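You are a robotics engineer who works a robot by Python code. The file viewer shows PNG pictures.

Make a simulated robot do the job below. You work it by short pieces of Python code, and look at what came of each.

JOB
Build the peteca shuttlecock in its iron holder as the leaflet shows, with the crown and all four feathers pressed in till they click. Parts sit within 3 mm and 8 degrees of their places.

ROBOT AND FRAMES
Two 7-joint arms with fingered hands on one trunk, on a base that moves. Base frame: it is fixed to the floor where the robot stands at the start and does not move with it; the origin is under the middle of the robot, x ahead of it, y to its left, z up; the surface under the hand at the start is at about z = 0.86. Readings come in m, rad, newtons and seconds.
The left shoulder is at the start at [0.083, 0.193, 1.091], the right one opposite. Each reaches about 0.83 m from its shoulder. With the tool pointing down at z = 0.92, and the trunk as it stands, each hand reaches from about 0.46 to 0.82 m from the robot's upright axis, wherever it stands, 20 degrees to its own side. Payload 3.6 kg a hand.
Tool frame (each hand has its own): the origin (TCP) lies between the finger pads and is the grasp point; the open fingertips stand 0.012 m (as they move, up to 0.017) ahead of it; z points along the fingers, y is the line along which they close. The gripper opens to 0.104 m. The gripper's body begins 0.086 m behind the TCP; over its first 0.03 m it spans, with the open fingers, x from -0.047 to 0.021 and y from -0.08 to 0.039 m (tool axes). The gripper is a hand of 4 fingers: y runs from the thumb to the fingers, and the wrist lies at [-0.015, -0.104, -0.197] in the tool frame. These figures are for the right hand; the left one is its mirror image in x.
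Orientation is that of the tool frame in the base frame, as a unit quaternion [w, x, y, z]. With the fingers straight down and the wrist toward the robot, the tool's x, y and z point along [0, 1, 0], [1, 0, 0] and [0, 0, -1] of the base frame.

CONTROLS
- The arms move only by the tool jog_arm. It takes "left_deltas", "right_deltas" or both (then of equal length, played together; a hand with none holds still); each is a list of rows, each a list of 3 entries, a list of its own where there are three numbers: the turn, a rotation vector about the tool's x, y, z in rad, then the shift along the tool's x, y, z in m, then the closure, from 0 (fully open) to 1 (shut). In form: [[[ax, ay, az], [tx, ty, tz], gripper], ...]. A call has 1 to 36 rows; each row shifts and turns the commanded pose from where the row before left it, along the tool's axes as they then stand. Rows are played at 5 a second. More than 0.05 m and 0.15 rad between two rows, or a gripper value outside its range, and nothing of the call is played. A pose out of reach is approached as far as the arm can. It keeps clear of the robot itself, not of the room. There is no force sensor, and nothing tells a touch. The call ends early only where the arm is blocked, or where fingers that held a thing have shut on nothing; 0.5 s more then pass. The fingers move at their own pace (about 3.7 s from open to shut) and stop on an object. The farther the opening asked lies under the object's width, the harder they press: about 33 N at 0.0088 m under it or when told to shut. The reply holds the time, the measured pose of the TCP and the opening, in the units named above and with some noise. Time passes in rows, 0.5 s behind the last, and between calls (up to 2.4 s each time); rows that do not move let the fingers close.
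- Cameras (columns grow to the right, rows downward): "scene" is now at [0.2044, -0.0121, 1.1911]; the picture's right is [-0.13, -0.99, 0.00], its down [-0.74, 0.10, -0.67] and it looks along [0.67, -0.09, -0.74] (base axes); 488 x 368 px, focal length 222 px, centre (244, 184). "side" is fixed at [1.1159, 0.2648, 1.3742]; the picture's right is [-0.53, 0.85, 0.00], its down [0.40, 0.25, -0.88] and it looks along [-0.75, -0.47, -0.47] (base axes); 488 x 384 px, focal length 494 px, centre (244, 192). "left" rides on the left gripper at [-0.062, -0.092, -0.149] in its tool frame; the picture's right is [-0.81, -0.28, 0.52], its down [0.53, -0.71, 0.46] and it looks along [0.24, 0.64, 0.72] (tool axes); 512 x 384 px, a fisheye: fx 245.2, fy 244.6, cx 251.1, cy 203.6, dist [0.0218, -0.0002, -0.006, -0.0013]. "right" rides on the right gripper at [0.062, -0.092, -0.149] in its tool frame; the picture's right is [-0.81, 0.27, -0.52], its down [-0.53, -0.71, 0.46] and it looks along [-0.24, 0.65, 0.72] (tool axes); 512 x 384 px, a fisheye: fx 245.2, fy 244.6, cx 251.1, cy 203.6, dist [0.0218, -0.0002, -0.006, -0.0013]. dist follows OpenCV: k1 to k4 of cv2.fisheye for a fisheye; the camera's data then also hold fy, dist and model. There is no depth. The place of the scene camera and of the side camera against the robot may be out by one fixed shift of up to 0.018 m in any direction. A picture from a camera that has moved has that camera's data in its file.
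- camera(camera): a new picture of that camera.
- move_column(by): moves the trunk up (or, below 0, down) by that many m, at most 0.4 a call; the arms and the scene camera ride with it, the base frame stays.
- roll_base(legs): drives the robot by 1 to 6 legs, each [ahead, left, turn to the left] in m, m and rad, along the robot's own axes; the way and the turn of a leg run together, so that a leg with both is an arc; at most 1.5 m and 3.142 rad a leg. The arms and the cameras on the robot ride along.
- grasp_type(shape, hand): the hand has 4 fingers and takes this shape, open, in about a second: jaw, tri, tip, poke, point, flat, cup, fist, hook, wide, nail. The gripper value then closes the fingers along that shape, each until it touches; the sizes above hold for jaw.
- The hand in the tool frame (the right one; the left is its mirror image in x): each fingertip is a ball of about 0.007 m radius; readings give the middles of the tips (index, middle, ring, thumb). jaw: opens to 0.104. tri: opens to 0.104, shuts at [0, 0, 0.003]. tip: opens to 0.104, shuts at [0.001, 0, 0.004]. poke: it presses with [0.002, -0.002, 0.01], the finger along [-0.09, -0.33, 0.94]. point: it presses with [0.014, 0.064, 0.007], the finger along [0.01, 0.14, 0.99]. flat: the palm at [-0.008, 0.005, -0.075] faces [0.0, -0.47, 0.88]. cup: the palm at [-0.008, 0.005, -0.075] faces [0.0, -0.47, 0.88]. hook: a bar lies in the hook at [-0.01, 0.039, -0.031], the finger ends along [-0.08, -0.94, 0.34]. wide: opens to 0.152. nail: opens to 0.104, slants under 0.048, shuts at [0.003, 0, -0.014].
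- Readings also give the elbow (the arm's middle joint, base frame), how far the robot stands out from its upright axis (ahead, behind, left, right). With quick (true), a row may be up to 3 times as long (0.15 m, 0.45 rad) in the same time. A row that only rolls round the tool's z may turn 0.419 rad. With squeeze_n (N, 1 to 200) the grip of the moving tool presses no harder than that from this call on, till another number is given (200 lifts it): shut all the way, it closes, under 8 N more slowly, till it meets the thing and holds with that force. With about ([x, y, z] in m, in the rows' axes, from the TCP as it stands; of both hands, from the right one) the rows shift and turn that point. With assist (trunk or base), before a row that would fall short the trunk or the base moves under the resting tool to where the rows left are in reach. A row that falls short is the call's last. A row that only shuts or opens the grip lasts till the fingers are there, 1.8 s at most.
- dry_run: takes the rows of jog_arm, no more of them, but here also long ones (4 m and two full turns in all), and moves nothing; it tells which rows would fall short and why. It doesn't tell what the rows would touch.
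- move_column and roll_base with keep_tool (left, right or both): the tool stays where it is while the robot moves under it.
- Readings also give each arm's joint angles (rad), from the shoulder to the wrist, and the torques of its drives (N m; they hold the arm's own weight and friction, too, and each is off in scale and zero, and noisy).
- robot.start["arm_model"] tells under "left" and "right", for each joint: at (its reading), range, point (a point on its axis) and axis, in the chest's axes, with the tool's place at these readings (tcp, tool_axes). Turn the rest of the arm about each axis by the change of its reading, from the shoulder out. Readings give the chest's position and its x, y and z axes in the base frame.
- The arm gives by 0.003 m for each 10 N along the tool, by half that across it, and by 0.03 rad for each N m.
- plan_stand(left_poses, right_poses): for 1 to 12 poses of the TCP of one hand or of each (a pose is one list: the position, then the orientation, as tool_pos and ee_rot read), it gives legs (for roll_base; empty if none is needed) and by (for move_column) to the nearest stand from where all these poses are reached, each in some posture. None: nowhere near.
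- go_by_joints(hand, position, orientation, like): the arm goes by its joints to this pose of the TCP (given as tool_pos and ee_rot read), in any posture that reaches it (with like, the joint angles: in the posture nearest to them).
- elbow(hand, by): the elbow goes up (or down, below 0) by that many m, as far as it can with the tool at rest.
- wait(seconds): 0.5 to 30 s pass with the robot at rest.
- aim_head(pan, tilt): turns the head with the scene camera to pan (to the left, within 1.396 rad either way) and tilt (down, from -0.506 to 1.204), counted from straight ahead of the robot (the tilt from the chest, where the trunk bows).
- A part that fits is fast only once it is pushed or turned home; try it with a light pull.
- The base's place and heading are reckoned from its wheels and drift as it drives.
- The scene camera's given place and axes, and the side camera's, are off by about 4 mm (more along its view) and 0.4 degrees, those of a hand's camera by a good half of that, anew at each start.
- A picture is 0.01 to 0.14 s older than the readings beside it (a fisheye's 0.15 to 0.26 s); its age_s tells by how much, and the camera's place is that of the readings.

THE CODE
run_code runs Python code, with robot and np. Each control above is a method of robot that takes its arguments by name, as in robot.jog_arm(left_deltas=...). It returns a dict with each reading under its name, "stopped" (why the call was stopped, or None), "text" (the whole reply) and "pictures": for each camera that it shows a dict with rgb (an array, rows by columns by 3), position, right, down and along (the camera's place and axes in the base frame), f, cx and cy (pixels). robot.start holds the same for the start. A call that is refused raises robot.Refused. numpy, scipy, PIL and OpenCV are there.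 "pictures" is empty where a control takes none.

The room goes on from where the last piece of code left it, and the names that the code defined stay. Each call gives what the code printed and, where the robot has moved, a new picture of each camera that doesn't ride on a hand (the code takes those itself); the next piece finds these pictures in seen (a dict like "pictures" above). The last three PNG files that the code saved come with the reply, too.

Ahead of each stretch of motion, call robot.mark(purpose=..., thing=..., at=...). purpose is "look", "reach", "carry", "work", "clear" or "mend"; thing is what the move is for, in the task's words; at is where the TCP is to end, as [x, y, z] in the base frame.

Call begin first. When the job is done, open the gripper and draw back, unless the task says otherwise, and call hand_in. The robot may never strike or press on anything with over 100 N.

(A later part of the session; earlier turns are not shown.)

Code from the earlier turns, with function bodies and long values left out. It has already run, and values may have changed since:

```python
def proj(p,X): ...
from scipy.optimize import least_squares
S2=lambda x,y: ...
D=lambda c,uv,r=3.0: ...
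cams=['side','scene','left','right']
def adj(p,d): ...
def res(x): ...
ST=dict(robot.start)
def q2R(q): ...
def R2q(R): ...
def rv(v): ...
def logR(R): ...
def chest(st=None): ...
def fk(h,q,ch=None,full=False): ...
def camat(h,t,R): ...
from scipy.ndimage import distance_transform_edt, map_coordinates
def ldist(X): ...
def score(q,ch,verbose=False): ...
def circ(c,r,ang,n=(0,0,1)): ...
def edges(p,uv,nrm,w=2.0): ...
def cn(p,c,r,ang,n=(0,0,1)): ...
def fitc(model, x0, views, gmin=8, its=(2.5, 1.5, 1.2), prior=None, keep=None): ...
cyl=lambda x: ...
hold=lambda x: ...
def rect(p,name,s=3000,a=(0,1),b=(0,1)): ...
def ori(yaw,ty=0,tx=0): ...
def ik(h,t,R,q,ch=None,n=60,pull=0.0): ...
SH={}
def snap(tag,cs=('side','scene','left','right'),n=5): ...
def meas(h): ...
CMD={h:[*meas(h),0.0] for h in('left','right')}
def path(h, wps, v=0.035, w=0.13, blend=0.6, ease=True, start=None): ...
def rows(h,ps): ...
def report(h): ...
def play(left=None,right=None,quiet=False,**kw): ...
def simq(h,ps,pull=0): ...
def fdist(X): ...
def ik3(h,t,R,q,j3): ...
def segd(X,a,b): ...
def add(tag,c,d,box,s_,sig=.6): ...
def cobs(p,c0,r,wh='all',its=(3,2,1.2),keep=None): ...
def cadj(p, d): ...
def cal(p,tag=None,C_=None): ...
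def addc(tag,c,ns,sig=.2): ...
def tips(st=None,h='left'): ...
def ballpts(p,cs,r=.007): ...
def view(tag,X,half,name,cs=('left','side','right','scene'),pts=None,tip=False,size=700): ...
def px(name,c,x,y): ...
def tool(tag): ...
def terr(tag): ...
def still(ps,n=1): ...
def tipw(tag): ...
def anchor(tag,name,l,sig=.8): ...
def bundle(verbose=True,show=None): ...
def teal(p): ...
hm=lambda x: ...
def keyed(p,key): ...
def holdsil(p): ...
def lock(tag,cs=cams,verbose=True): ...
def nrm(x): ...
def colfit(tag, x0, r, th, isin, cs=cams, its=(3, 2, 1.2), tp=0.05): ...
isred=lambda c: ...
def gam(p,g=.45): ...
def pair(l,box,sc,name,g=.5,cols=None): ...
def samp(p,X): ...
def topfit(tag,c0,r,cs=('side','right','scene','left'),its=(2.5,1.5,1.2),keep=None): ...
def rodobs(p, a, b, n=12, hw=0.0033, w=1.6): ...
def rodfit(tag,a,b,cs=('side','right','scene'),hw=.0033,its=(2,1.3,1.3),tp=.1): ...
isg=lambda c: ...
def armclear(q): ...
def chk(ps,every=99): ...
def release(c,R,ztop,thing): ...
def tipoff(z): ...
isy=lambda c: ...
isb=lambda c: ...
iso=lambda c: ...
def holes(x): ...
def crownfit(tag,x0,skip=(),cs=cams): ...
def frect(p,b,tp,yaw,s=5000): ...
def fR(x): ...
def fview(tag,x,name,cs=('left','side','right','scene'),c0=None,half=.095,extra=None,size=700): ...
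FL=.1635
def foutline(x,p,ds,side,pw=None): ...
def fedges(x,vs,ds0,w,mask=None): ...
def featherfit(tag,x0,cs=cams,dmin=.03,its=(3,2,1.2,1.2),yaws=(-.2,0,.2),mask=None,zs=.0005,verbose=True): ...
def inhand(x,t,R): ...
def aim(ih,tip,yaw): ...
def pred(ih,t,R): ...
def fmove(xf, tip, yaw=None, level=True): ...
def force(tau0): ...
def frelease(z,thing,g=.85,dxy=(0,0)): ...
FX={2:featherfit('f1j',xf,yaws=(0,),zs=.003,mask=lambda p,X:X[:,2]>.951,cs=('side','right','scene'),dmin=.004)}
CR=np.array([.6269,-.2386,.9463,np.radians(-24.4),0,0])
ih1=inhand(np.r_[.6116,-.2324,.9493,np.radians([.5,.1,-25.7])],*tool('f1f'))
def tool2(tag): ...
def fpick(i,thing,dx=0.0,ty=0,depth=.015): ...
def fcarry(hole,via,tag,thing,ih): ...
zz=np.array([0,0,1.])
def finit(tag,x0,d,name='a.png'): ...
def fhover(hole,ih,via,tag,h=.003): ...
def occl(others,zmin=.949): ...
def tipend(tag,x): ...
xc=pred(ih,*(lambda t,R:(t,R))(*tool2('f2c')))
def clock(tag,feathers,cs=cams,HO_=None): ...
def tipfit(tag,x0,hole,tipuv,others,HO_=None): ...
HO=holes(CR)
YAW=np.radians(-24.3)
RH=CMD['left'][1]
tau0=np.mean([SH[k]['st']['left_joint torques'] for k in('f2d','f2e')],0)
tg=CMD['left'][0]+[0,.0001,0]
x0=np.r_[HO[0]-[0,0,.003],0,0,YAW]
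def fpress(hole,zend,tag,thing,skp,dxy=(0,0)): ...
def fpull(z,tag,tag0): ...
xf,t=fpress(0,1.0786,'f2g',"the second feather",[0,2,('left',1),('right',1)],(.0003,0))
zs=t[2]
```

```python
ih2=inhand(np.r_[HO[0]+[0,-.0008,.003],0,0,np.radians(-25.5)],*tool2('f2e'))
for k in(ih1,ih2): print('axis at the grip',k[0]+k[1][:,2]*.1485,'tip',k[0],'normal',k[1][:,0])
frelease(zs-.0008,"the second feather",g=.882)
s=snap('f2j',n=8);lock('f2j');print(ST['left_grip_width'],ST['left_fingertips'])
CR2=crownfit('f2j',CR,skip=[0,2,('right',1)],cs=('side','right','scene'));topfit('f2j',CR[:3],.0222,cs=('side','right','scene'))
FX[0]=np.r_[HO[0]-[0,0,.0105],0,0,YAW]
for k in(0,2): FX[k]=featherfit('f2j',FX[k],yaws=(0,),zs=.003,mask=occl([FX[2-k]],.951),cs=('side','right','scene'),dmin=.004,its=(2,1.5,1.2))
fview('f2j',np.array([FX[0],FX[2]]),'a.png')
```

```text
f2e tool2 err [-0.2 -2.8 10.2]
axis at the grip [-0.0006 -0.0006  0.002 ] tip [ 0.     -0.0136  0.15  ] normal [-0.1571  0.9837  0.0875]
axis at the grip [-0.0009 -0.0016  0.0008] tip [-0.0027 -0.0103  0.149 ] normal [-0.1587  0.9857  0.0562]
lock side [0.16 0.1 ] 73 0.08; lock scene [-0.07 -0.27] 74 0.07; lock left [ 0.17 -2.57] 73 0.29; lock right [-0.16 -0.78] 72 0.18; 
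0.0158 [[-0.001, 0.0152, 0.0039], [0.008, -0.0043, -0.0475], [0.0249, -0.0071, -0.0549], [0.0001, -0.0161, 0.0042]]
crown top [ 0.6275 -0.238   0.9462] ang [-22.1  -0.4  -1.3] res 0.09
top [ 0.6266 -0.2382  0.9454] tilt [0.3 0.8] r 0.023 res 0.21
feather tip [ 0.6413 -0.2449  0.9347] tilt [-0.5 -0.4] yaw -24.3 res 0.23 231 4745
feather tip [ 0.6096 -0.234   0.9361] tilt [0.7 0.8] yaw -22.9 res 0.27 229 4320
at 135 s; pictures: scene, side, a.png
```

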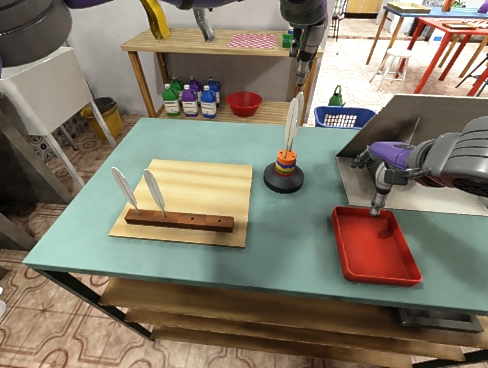

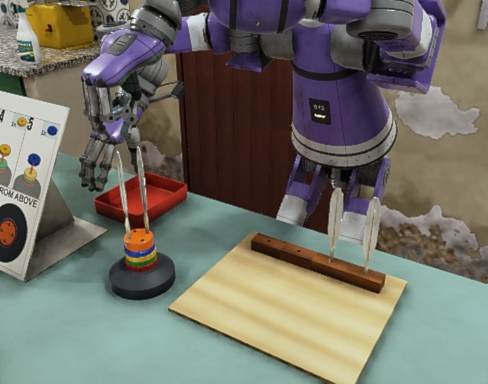

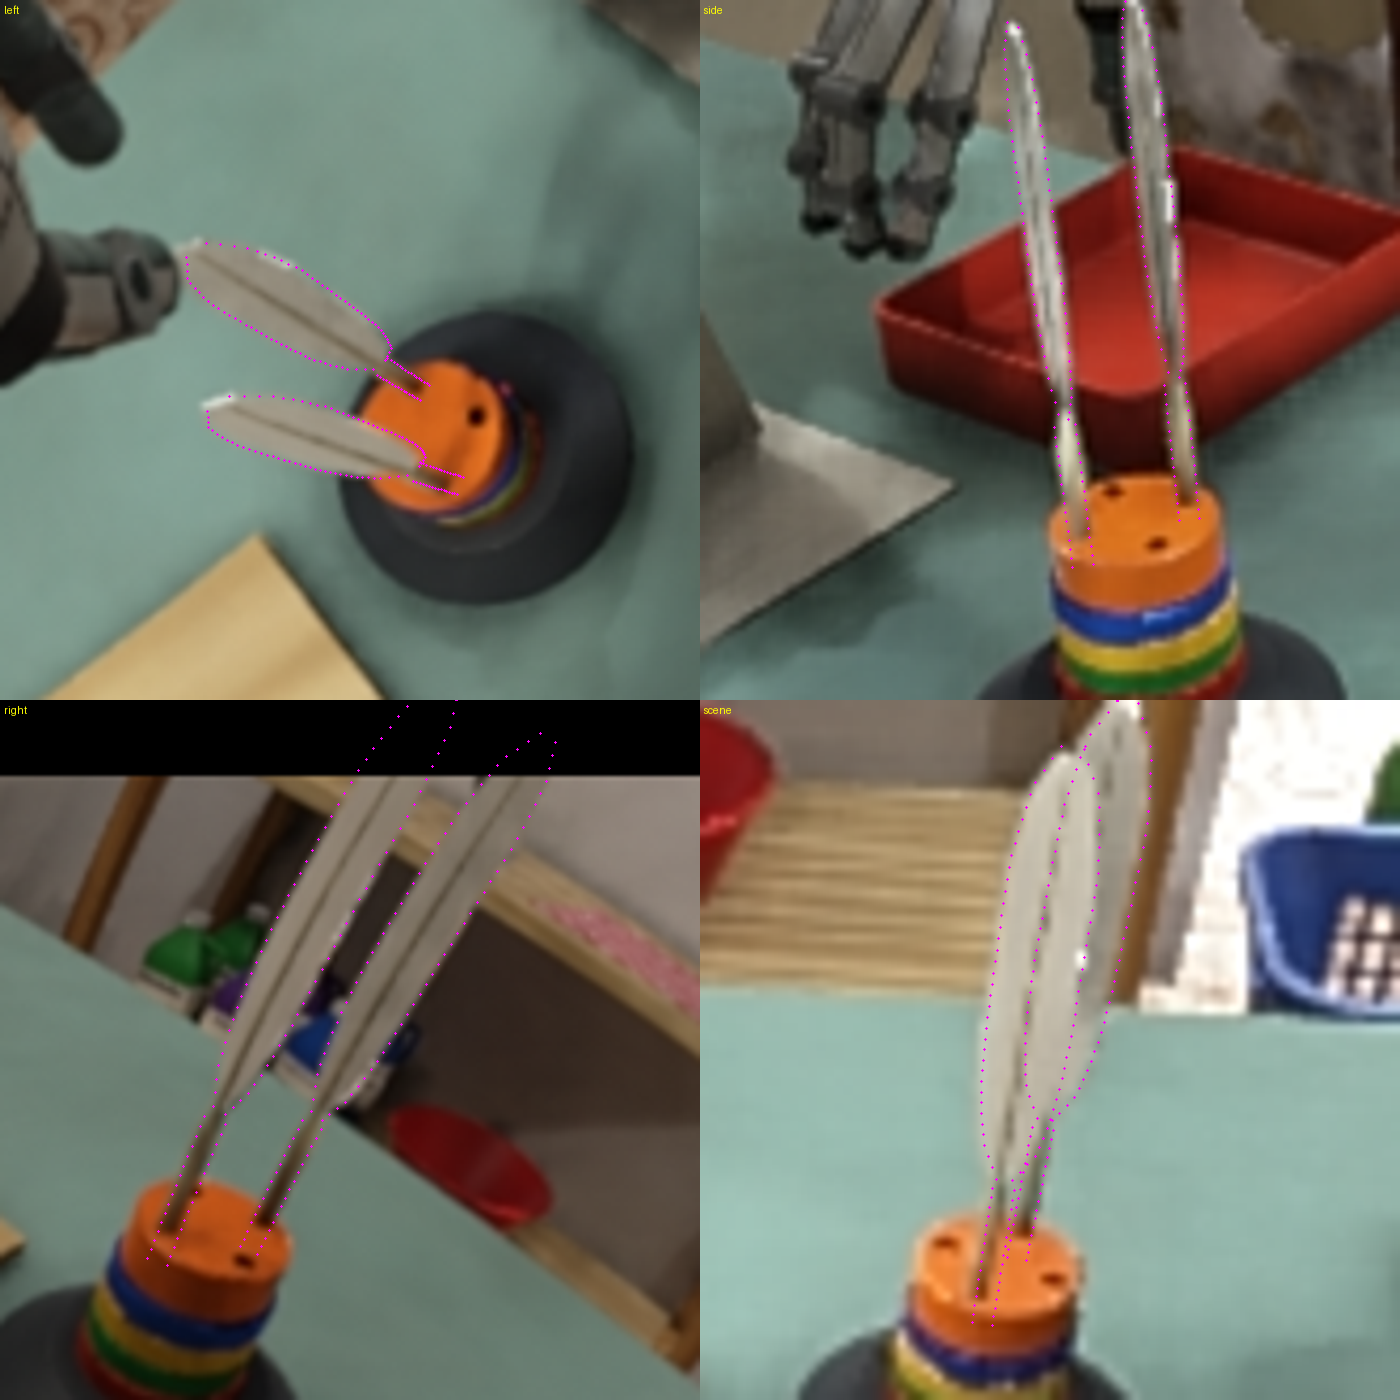

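```python
CR=np.array([.6272,-.2382,.9462,np.radians(-22.5),0,0]);HO=holes(CR);YAW=np.radians(-23)
for k in(0,2): FX[k]=np.r_[HO[k]-[0,0,.0108],0,0,YAW]
nn=np.array([np.cos(YAW),np.sin(YAW),0]);ww=np.array([-np.sin(YAW),np.cos(YAW),0])
fpick(3,"the third feather",dx=-.0022,depth=.0125)
ih3=(np.array([.001,-.0115,.152]),ih2[1])
x0,t,R=fcarry(3,[CR[:3]+.095*ww-.015*nn+.03*zz,CR[:3]+.06*ww+.026*zz],'f3c',"the third feather",ih3)
```

```text
17 rows; rack feathers: hand 0.050 cam 0.172 arm 0.163 leaf 0.153 [ 2.5   1.19 -1.92  2.36  1.12 -1.28  1.28] every row is in reach
left t 141.2 pos [0.4516 0.0253 1.022 ] err mm [ 0.  -1.1  0.7] rot err deg [ 0.08 -0.08 -0.38] w 0.0 elbow [0.2024, 0.2862, 1.2345] 
   q [2.508, 1.185, -1.936, 2.36, 1.119, -1.276, 1.283] tau [14.78, -2.56, 7.28, -1.91, -0.74, 0.13, -0.14] 
   tips [[-0.0023, 0.0036, 0.0045], [0.0093, -0.0036, -0.054], [0.0241, -0.0061, -0.0635], [0.0, -0.006, 0.0018]]
19 rows; rack feathers: hand 0.056 cam 0.201 arm 0.169 leaf 0.204 [ 2.43  0.3  -1.75  1.28  1.44 -1.11  0.81] every row is in reach
left t 145.5 pos [ 0.6514 -0.1864  1.1253] err mm [-1.  -0.1  0.7] rot err deg [ 0.28 -0.08 -0.16] w 0.0 elbow [0.3532, 0.0689, 1.2887] 
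   q [2.435, 0.297, -1.744, 1.274, 1.436, -1.119, 0.808] tau [26.93, 1.9, 7.34, -2.92, -0.67, 0.57, -0.1] 
   tips [[-0.0023, 0.0036, 0.0045], [0.0084, -0.0032, -0.0583], [0.0245, -0.0042, -0.0655], [-0.0006, -0.0057, 0.0033]]
lock side [0.19 0.05] 74 0.07; lock scene [-0.07 -0.4 ] 74 0.06; lock left [ 1.17 -0.24] 69 0.1; lock right [ 0.09 -0.85] 71 0.28; 
f3c tool2 err [-0.7 -1.3  0.9]
at 146 s; pictures: scene, side, a.png
```

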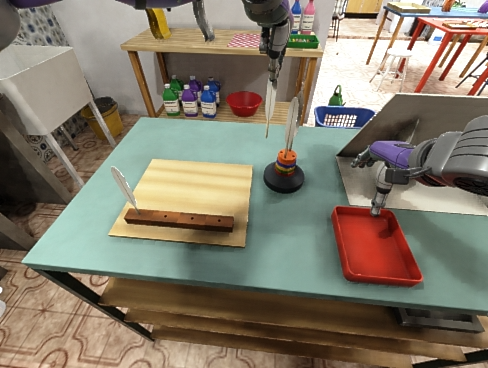

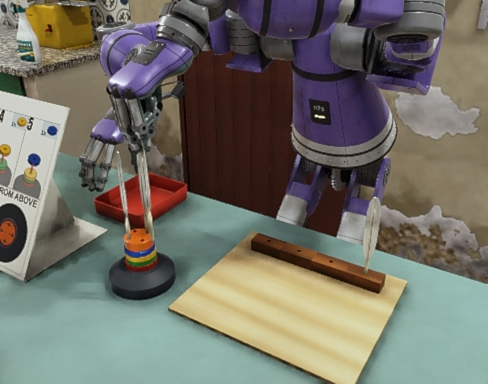

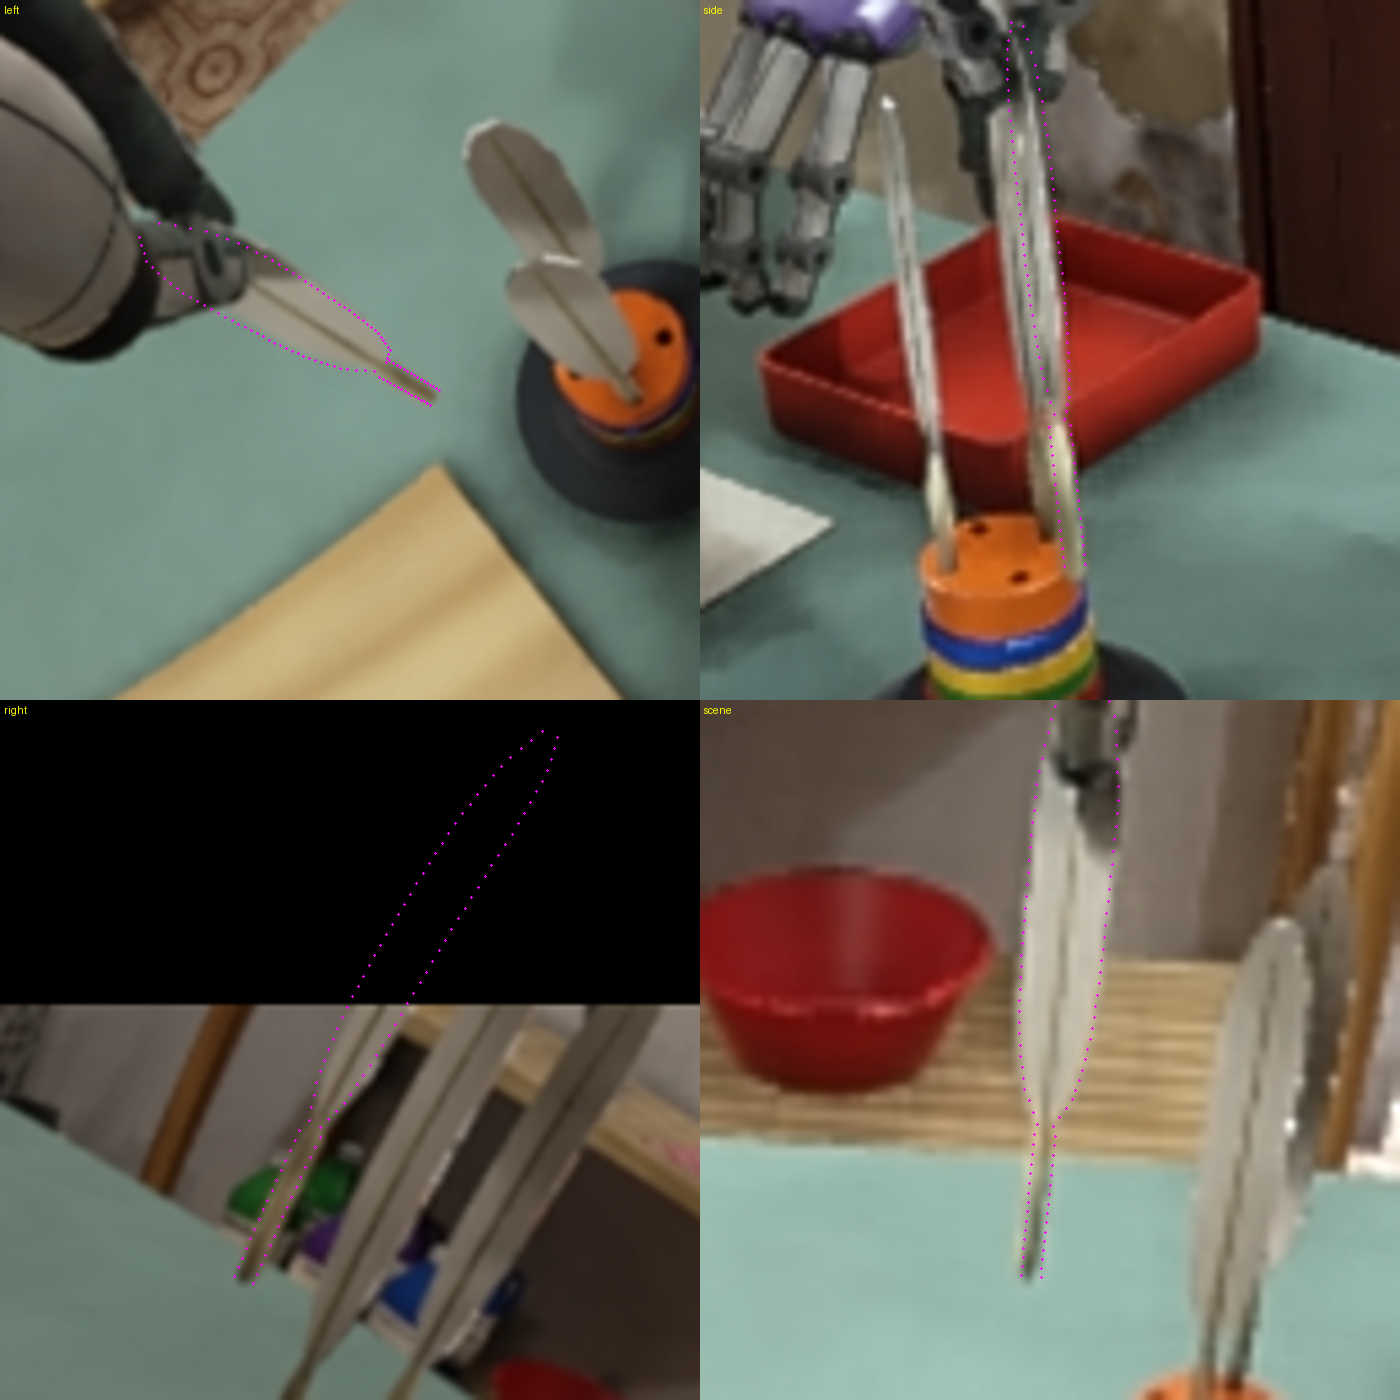

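```python
def tippix(tag,x):
    p=cal(SH[tag]['left'],tag);uv=proj(p,x[:3])[0];d=uv-proj(p,x[:3]+fR(x)[:,2]*.01)[0];d/=np.linalg.norm(d);n=np.array([d[1],-d[0]])
    a,b=np.meshgrid(np.arange(-10,7,.1),np.arange(-6,6.01,.2),indexing='ij');q=uv+a[...,None]*d+b[...,None]*n
    f=p['frgb'];k=f[...,0]-f[...,1]*.8;v=map_coordinates(k,[q[...,1],q[...,0]],order=3);v-=np.median(v[-10:]);v=np.clip(v,0,None)
    pr=v.max(1);lv=np.median(pr[20:60]);i=np.where(pr>lv/2)[0].max();lat=(v[i-60:i-15]*b[i-60:i-15]).sum()/v[i-60:i-15].sum()
    return uv+(a[i,0]-1.6)*d+lat*n
print('check on 2nd',tippix('f2c',xc))
def featherfit2(tag,x0,tipuv,others,cs=cams,zs=.0007,its=(2,1.5,1.2,1.2),zmin=.949):
    vs=[cal(SH[tag][c],tag) for c in cs];pl_=cal(SH[tag]['left'],tag);ds0=np.r_[np.arange(.03,.108,.003),np.arange(.119,FL-.004,.002)];x=np.array(x0,float)
    for w in its:
        M=fedges(x,vs,ds0,w,occl(others,zmin))
        x=least_squares(lambda x:np.concatenate([((proj(p,foutline(x,p,ds,sd))-e)*nr).sum(1) for p,sd,ds,e,nr,g in M]+[[x[5]-x0[5]],np.repeat((x[2]-x0[2])/zs*.3,8),np.repeat(proj(pl_,x[:3])[0]-tipuv,20)]),x,loss='soft_l1',f_scale=.35,x_scale=[.001]*3+[.01,.01,.1]).x
    print('feather tip',x[:3],'tilt',np.degrees(x[3:5]).round(1),'yaw',np.degrees(x[5]).round(1),'tip res',(proj(pl_,x[:3])[0]-tipuv).round(1));return x
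tu=tippix('f3c',x0);print(tu)
xi=finit('f3c',x0,dict(left=(433,398),side=(1075,575),scene=(1026,1277),right=(244,1277)))
xf=featherfit2('f3c',xi,tu,FX.values());ih=inhand(xf,t,R);print('axis at grip',ih[0]+ih[1][:,2]*.151)
crownfit('f3c',CR,skip=[0,2,('right',1),('left',1)]);topfit('f3c',CR[:3],.0222,cs=('side','right','scene'))
fview('f3c',xf,'a.png',extra=HO,size=560)
```

```text
check on 2nd [318.1009 292.5912]
[316.6556 294.742 ]
[ 0.652  -0.1824  0.9735] [array([-0.7, -0.1]), array([ 0.1, -0.5]), array([ 0.1, -0.1]), array([-0.3,  0.8])]
feather tip [ 0.6526 -0.1827  0.9733] tilt [-0.3 -1. ] yaw -23.4 tip res [ 0.2 -0.1]
axis at grip [ 0.0023 -0.0006  0.0012]
crown top [ 0.6266 -0.2383  0.9463] ang [-23.7  -0.1  -0.2] res 0.1
top [ 0.6269 -0.238   0.9455] tilt [0.3 0.3] r 0.023 res 0.18
at 146 s; pictures: a.png
```

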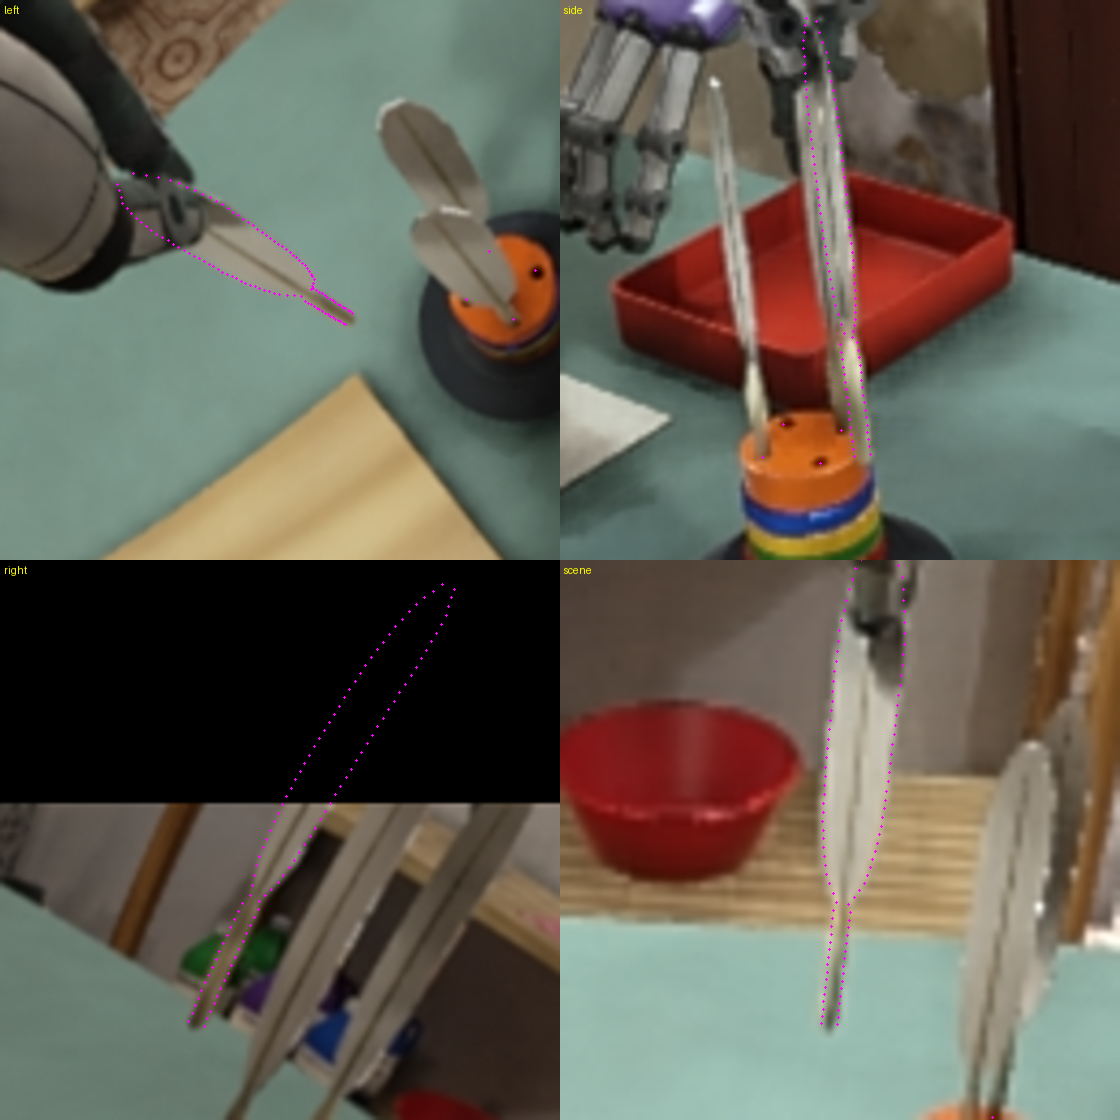

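```python
tu=tu+[.75,.45];xf=featherfit2('f3c',xf,tu,FX.values());ih=inhand(xf,t,R)
CR=np.array([.6269,-.2382,.9462,np.radians(-23.2),0,0]);HO=holes(CR);YAW=np.radians(-23.2)
for k in(0,2): FX[k]=np.r_[HO[k]-[0,0,.0108],0,0,YAW]
ESS=np.array([-.0004,-.0013,.0004])
x0,t,R=fhover(3,ih,[.04*ww+.026*zz,.003*ww+.025*zz],'f3d')
clock('f3d',[x0,*FX.values()]);xf=featherfit2('f3d',x0,tu,FX.values());print((xf[:3]-HO[3])*1000);d=tipfit('f3d',xf,3,tu,FX.values())
fview('f3d',xf,'a.png',size=560);fview('f3d',xf,'b.png',c0=HO[3]+[0,0,.006],half=.025,extra=HO,size=560)
```

```text
feather tip [ 0.6517 -0.1831  0.9731] tilt [ 0.3 -0.8] yaw -23.1 tip res [ 0.1 -0.2]
left t 148.0 pos [ 0.6194 -0.2527  1.1006] err mm [-0.8  1.6 -0.6] rot err deg [-0.08 -0.32  0.11] w 0.0 elbow [0.3579, 0.037, 1.2868] 
   q [2.426, 0.187, -1.77, 1.358, 1.354, -1.112, 1.037] tau [25.5, 2.79, 7.47, -3.42, -0.68, 0.33, -0.12] 
   tips [[-0.0012, 0.0046, 0.0042], [0.0084, -0.0032, -0.0583], [0.0245, -0.0042, -0.0655], [-0.0006, -0.0057, 0.0033]]
lock side [0.18 0.09] 74 0.07; lock scene [-0.03 -0.27] 74 0.06; lock left [ 0.68 -1.78] 71 0.15; lock right [-0.21 -0.82] 71 0.18; 
f3d tool2 err [ 1.  -0.6 -0.8]
pred off [2.0658 0.5775 1.7769]
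feather tip [ 0.6222 -0.2515  0.9481] tilt [-0.7 -0.5] yaw -21.7 tip res [-0.3  0.5]
[1.6602 1.5227 1.8858]
f3d tip-hole mm [1.58 2.15] h 1.9 [('side', -43, -0.1, 0.2), ('left', 109, 1.6, 0.1), ('ray', 19, 2.1, -0.1)]
at 148 s; pictures: scene, side, a.png, b.png
```

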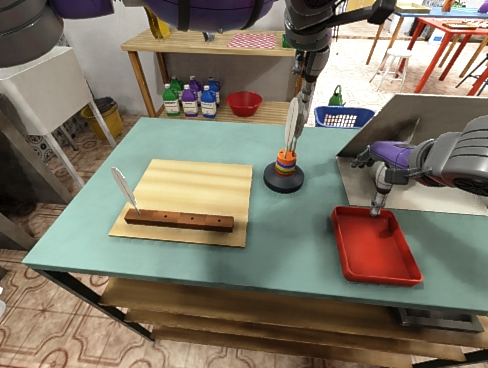

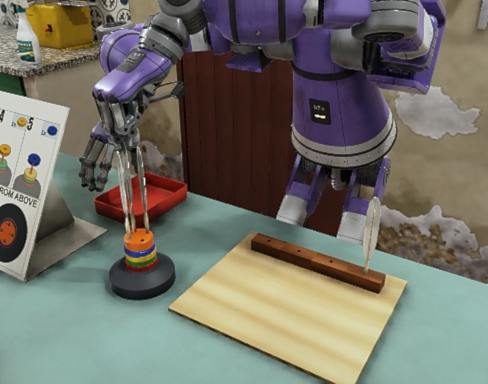

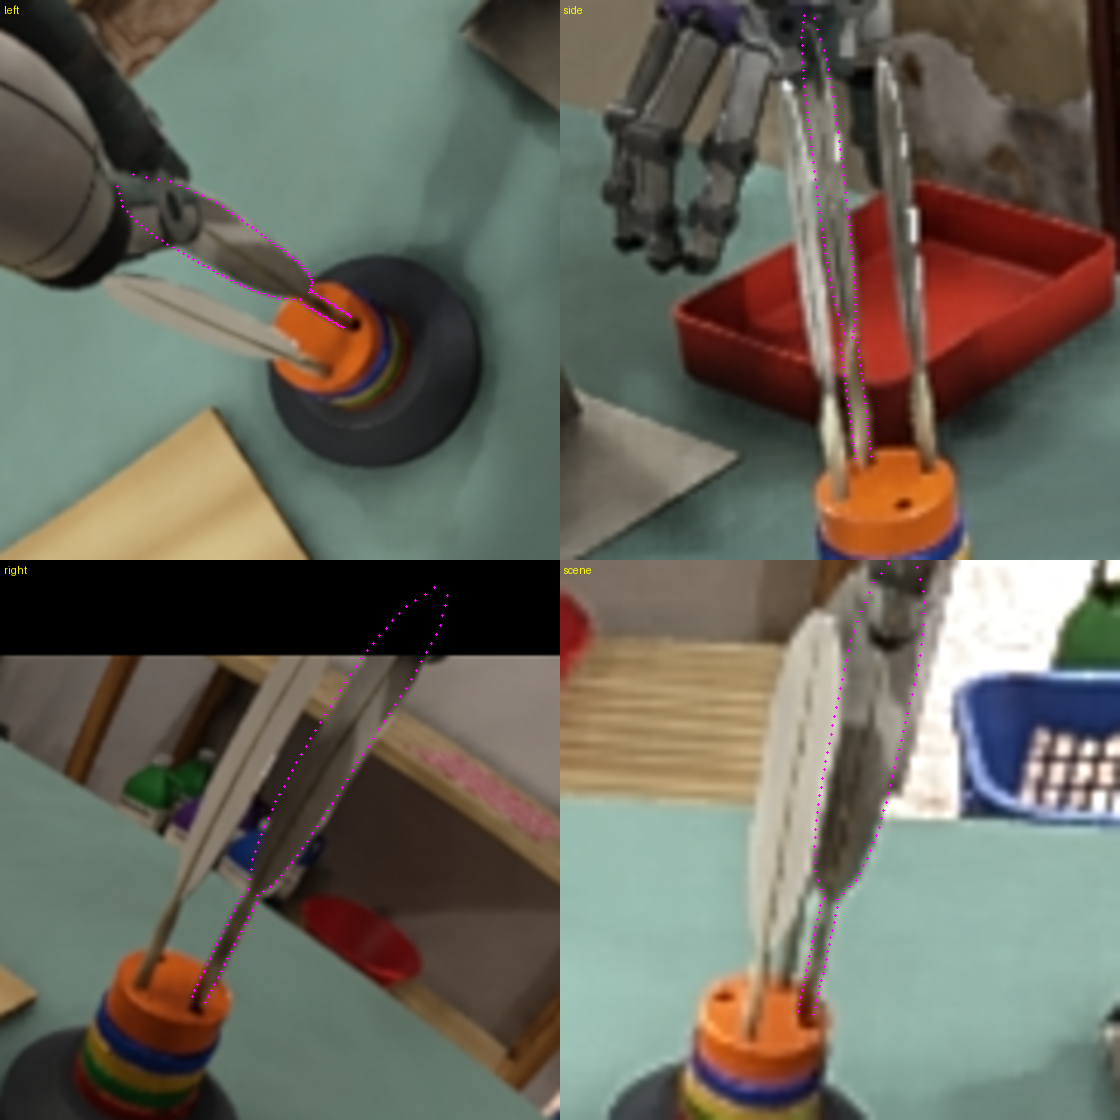

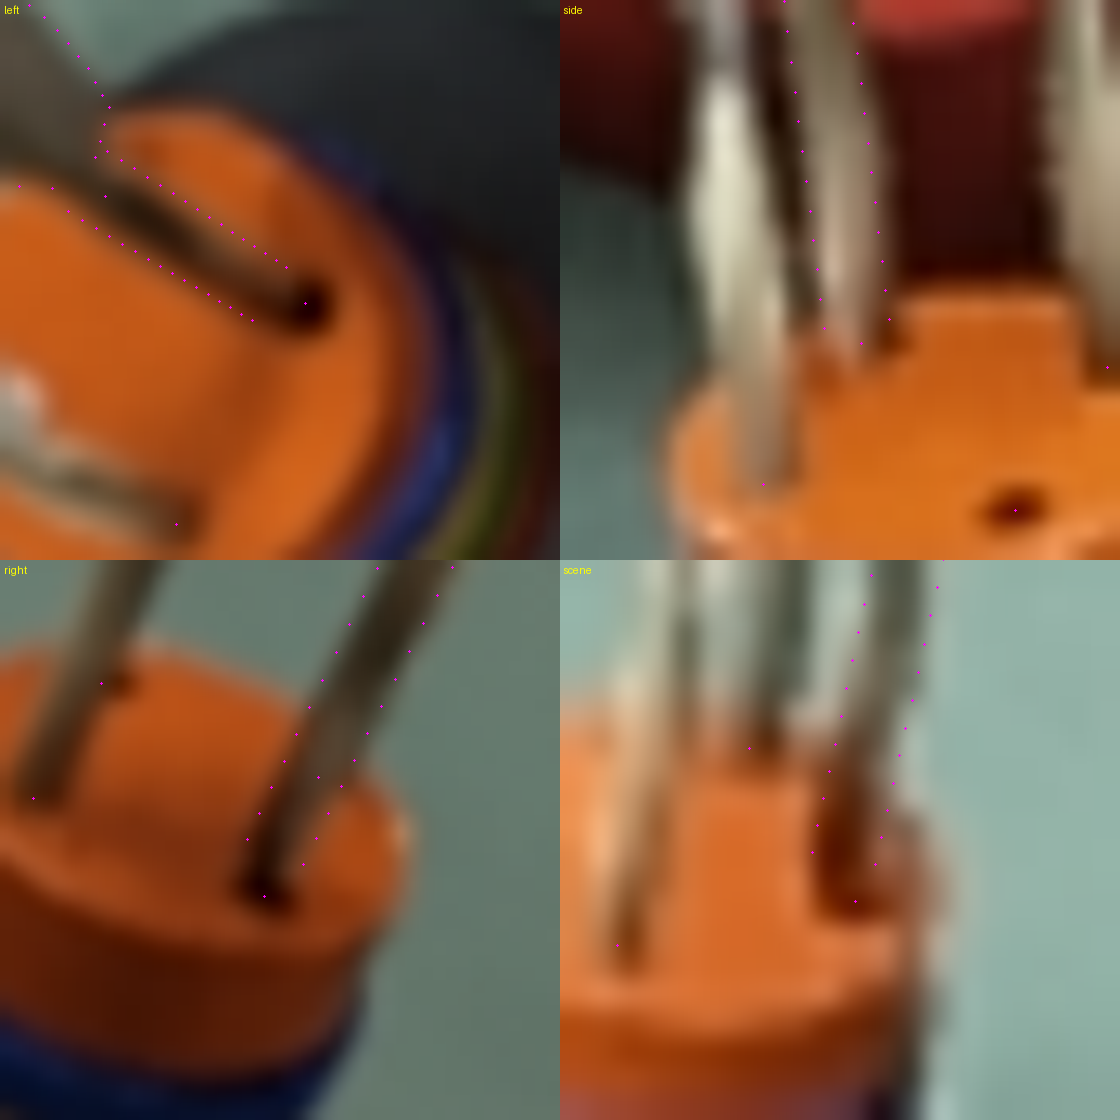

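```python
RH=CMD['left'][1];tg=CMD['left'][0]+[-.0011,-.0013,0]
play(left=still([(tg,RH,1.0)],2))
snap('f3e',n=8);x0=xf+[-.0014,-.0014,0,0,0,0];clock('f3e',[x0,*FX.values()]);t,R=tool2('f3e');x0=pred(ih,t,R);print('pred',(x0[:3]-HO[3])*1000)
xf=featherfit2('f3e',x0,tu,[FX[2]]);print((xf[:3]-HO[3])*1000);d=tipfit('f3e',xf,3,tu,[FX[2]])
fview('f3e',xf,'b.png',c0=HO[3]+[0,0,.006],half=.025,extra=HO,size=560)
```

```text
left t 148.7 pos [ 0.6185 -0.2545  1.101 ] err mm [-0.6  1.1 -0.2] rot err deg [-0.08 -0.32  0.11] w 0.0 elbow [0.3619, 0.0359, 1.2895] 
   q [2.426, 0.185, -1.768, 1.361, 1.353, -1.114, 1.042] tau [26.07, 1.92, 7.43, -3.41, -0.71, 0.37, -0.14] 
   tips [[-0.0012, 0.0046, 0.0042], [0.0084, -0.0032, -0.0583], [0.0245, -0.0042, -0.0655], [-0.0006, -0.0057, 0.0033]]
f3e tool2 err [ 0.5 -0.4 -0.4]
pred [ 0.5783 -0.7805  2.1765]
feather tip [ 0.6206 -0.2527  0.9484] tilt [-0.  -0.7] yaw -19.2 tip res [-0.3  0.6]
[0.0849 0.2583 2.2038]
f3e tip-hole mm [0.25 0.71] h 2.2 [('side', -43, -0.2, 0.1), ('scene', 80, 0.9, 0.2), ('left', 109, 0.7, 0.1), ('right', 111, 0.6, -0.0), ('ray', 19, 0.3, -0.1)]
at 149 s; pictures: scene, side, b.png
```

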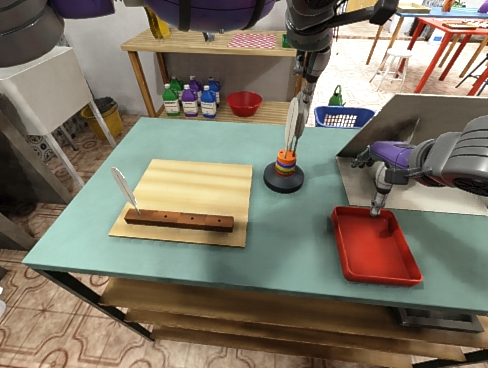

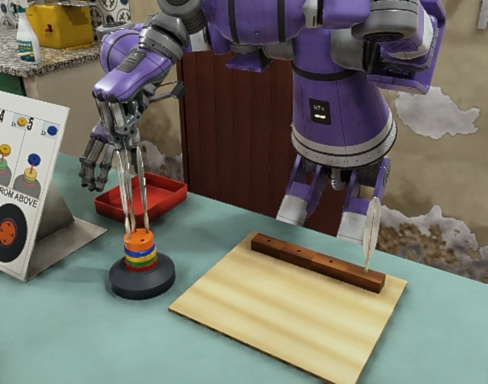

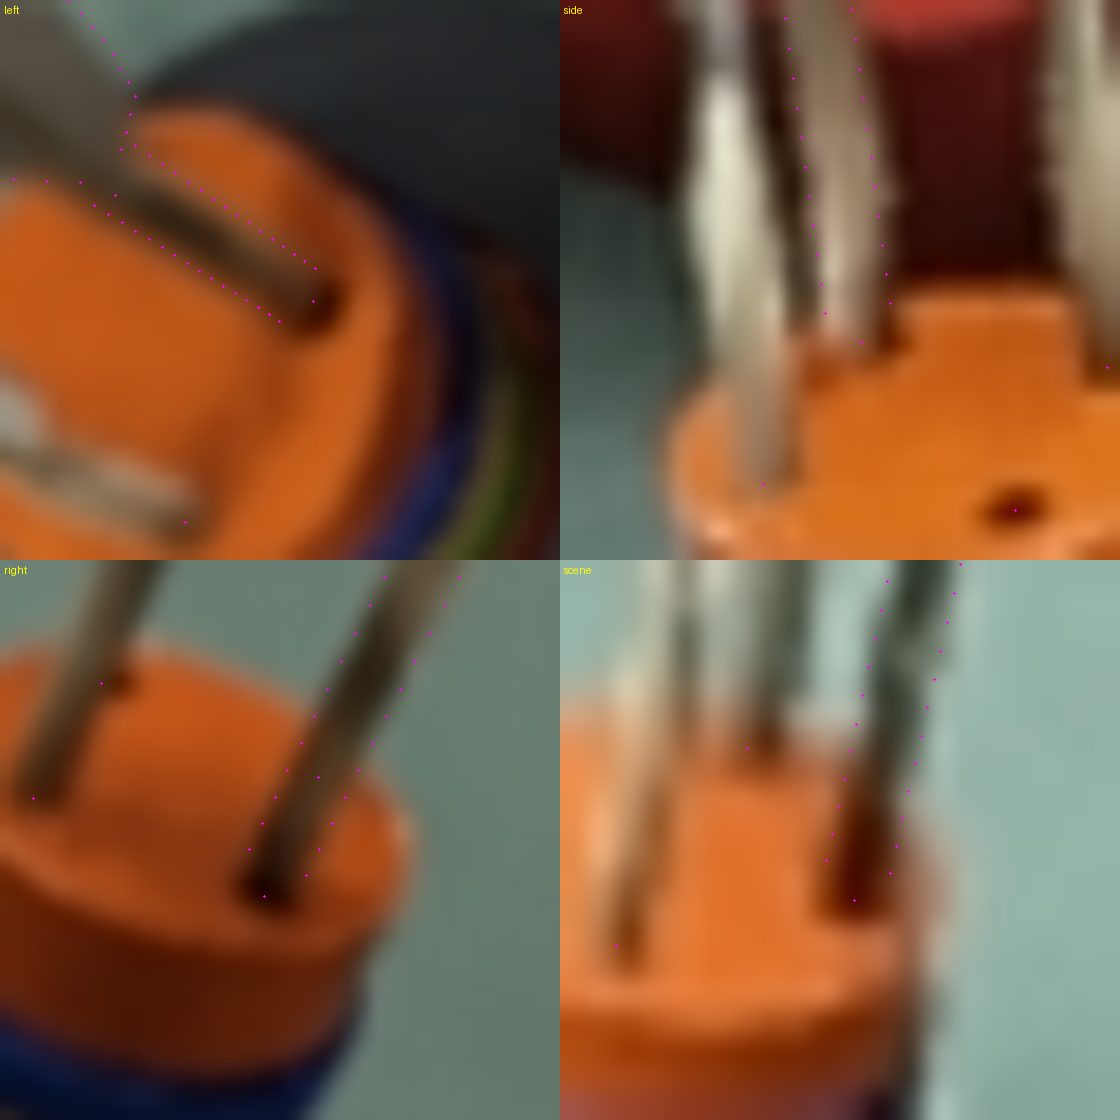

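```python
tau0=np.mean([SH[k]['st']['left_joint torques'] for k in('f3d','f3e')],0)
tg=CMD['left'][0]+[-.0002,-.0005,0]
play(left=still([(tg-[0,0,d],RH,1.0) for d in(.001,.0025,.004,.0055,.007)],1));print('F',force(tau0))
snap('f3f',n=8);x0=np.r_[HO[3]-[0,0,.004],0,0,YAW];clock('f3f',[x0,*FX.values()]);t,R=tool2('f3f');x0=pred(ih,t,R)
xf=featherfit2('f3f',x0,tu,[FX[2]],zmin=.951);print((xf[:3]-HO[3])*1000);topfit('f3f',CR[:3],.0222,cs=('side','right','scene'))
view('f3f',t-[0,0,.005],.04,'a.png',cs=('left','side','scene'),size=560)
fview('f3f',xf,'b.png',c0=HO[3]+[0,0,.006],half=.025,extra=HO,size=500)
```

```text
left t 150.0 pos [ 0.6175 -0.2558  1.0954] err mm [-1.4  0.3  1.2] rot err deg [-0.08 -0.32  0.11] w 0.0 elbow [0.3611, 0.0371, 1.2845] 
   q [2.421, 0.183, -1.772, 1.368, 1.342, -1.11, 1.054] tau [25.32, 2.93, 7.39, -3.3, -0.78, 0.39, -0.11] 
   tips [[-0.0012, 0.0046, 0.0042], [0.0084, -0.0032, -0.0583], [0.0245, -0.0042, -0.0655], [-0.0006, -0.0057, 0.0033]]
F 0.019246740836869478
f3f tool2 err [-0.1 -0.7  1.4]
feather tip [ 0.6199 -0.2538  0.9434] tilt [ 0.2 -0.5] yaw -18.9 tip res [-0.2  0.5]
[-0.6797 -0.8013 -2.8442]
top [ 0.6266 -0.2381  0.9452] tilt [0.3 0.5] r 0.0231 res 0.19
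at 150 s; pictures: scene, side, a.png, b.png
```

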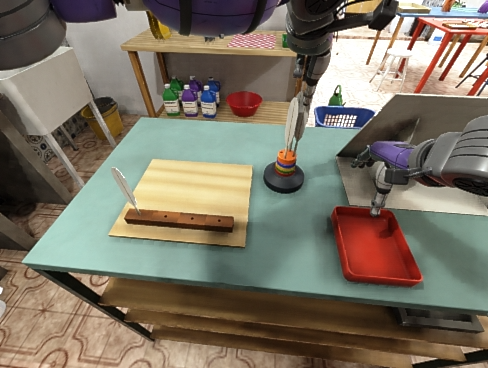

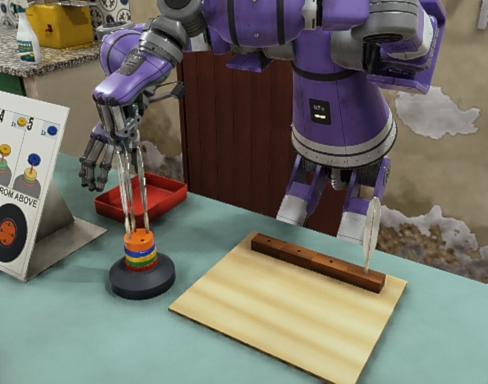

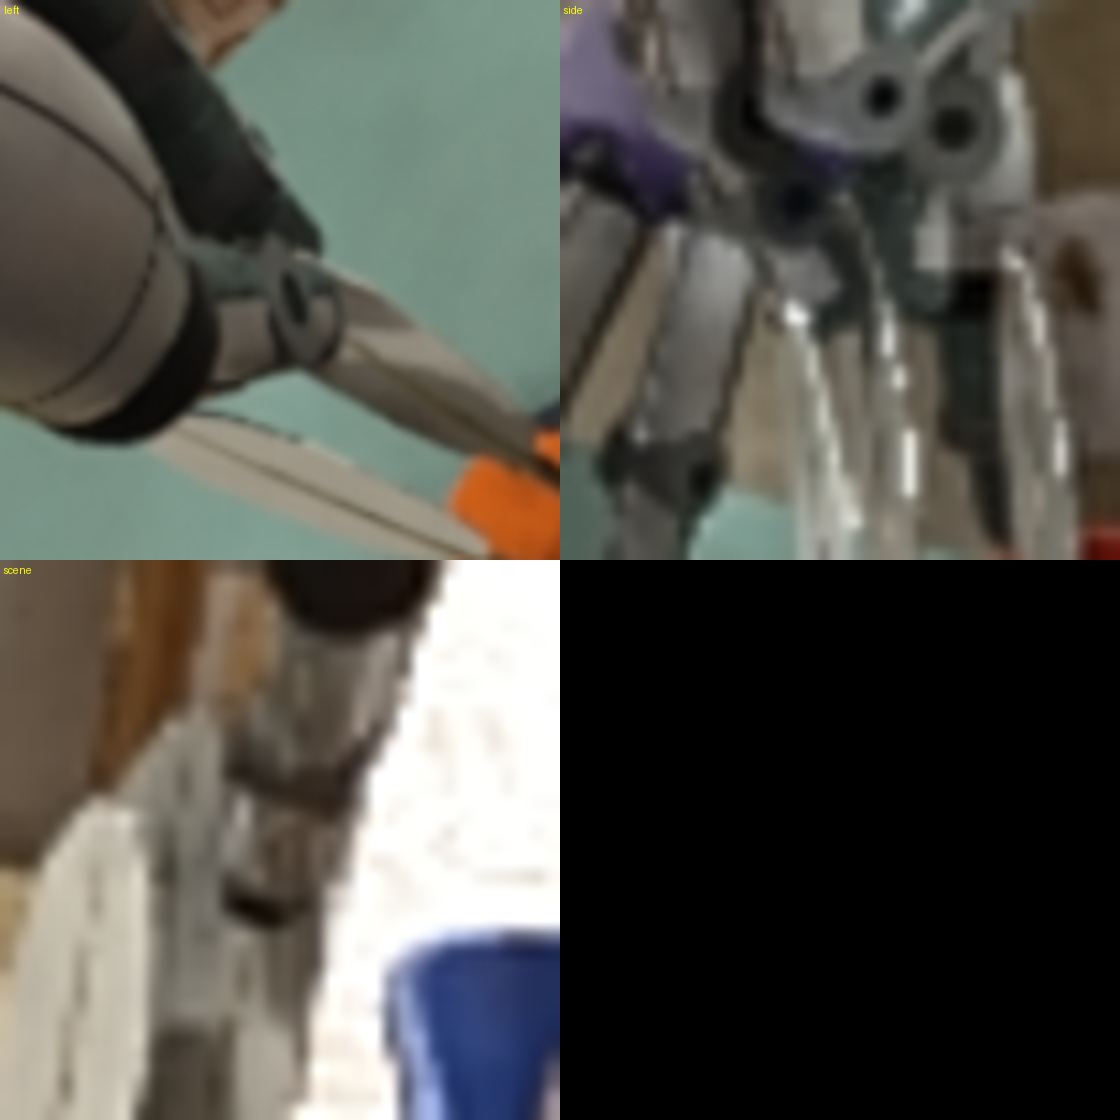

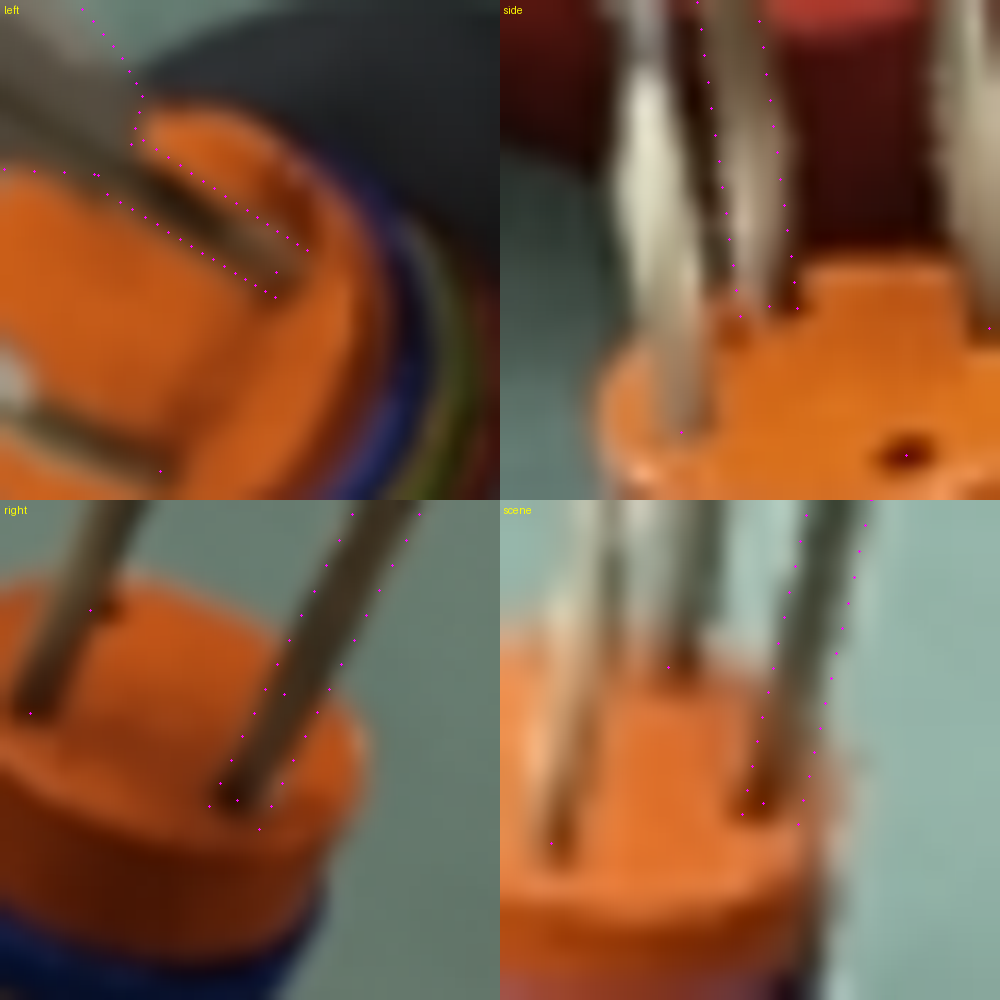

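```python
xf,t=fpress(3,1.081,'f3g',"the third feather",None,(.0003,.0002))
print(t)
fview('f3g',[xf,*FX.values()],'a.png')
```

```text
left t 151.7 pos [ 0.6184 -0.2566  1.0882] err mm [-0.8 -0.7  7.2] rot err deg [-0.29 -0.62  0.1 ] w 0.0 elbow [0.3597, 0.0368, 1.2823] 
   q [2.405, 0.188, -1.777, 1.381, 1.318, -1.098, 1.072] tau [18.11, 1.75, 4.74, -1.88, 0.37, -0.52, -0.25] 
   tips [[-0.0012, 0.0046, 0.0042], [0.0084, -0.0032, -0.0583], [0.0245, -0.0042, -0.0655], [-0.0001, -0.0049, 0.0033]]
F 11.7
f3g tool2 err [-0.5 -1.3  7. ]
feather tip [ 0.6209 -0.2536  0.9365] tilt [-1.1 -0.8] yaw -24.0 res 0.27 179 3472
[ 0.3142 -0.5598 -9.719 ]
[ 0.6188 -0.2572  1.088 ]
at 152 s; pictures: scene, side, a.png
```

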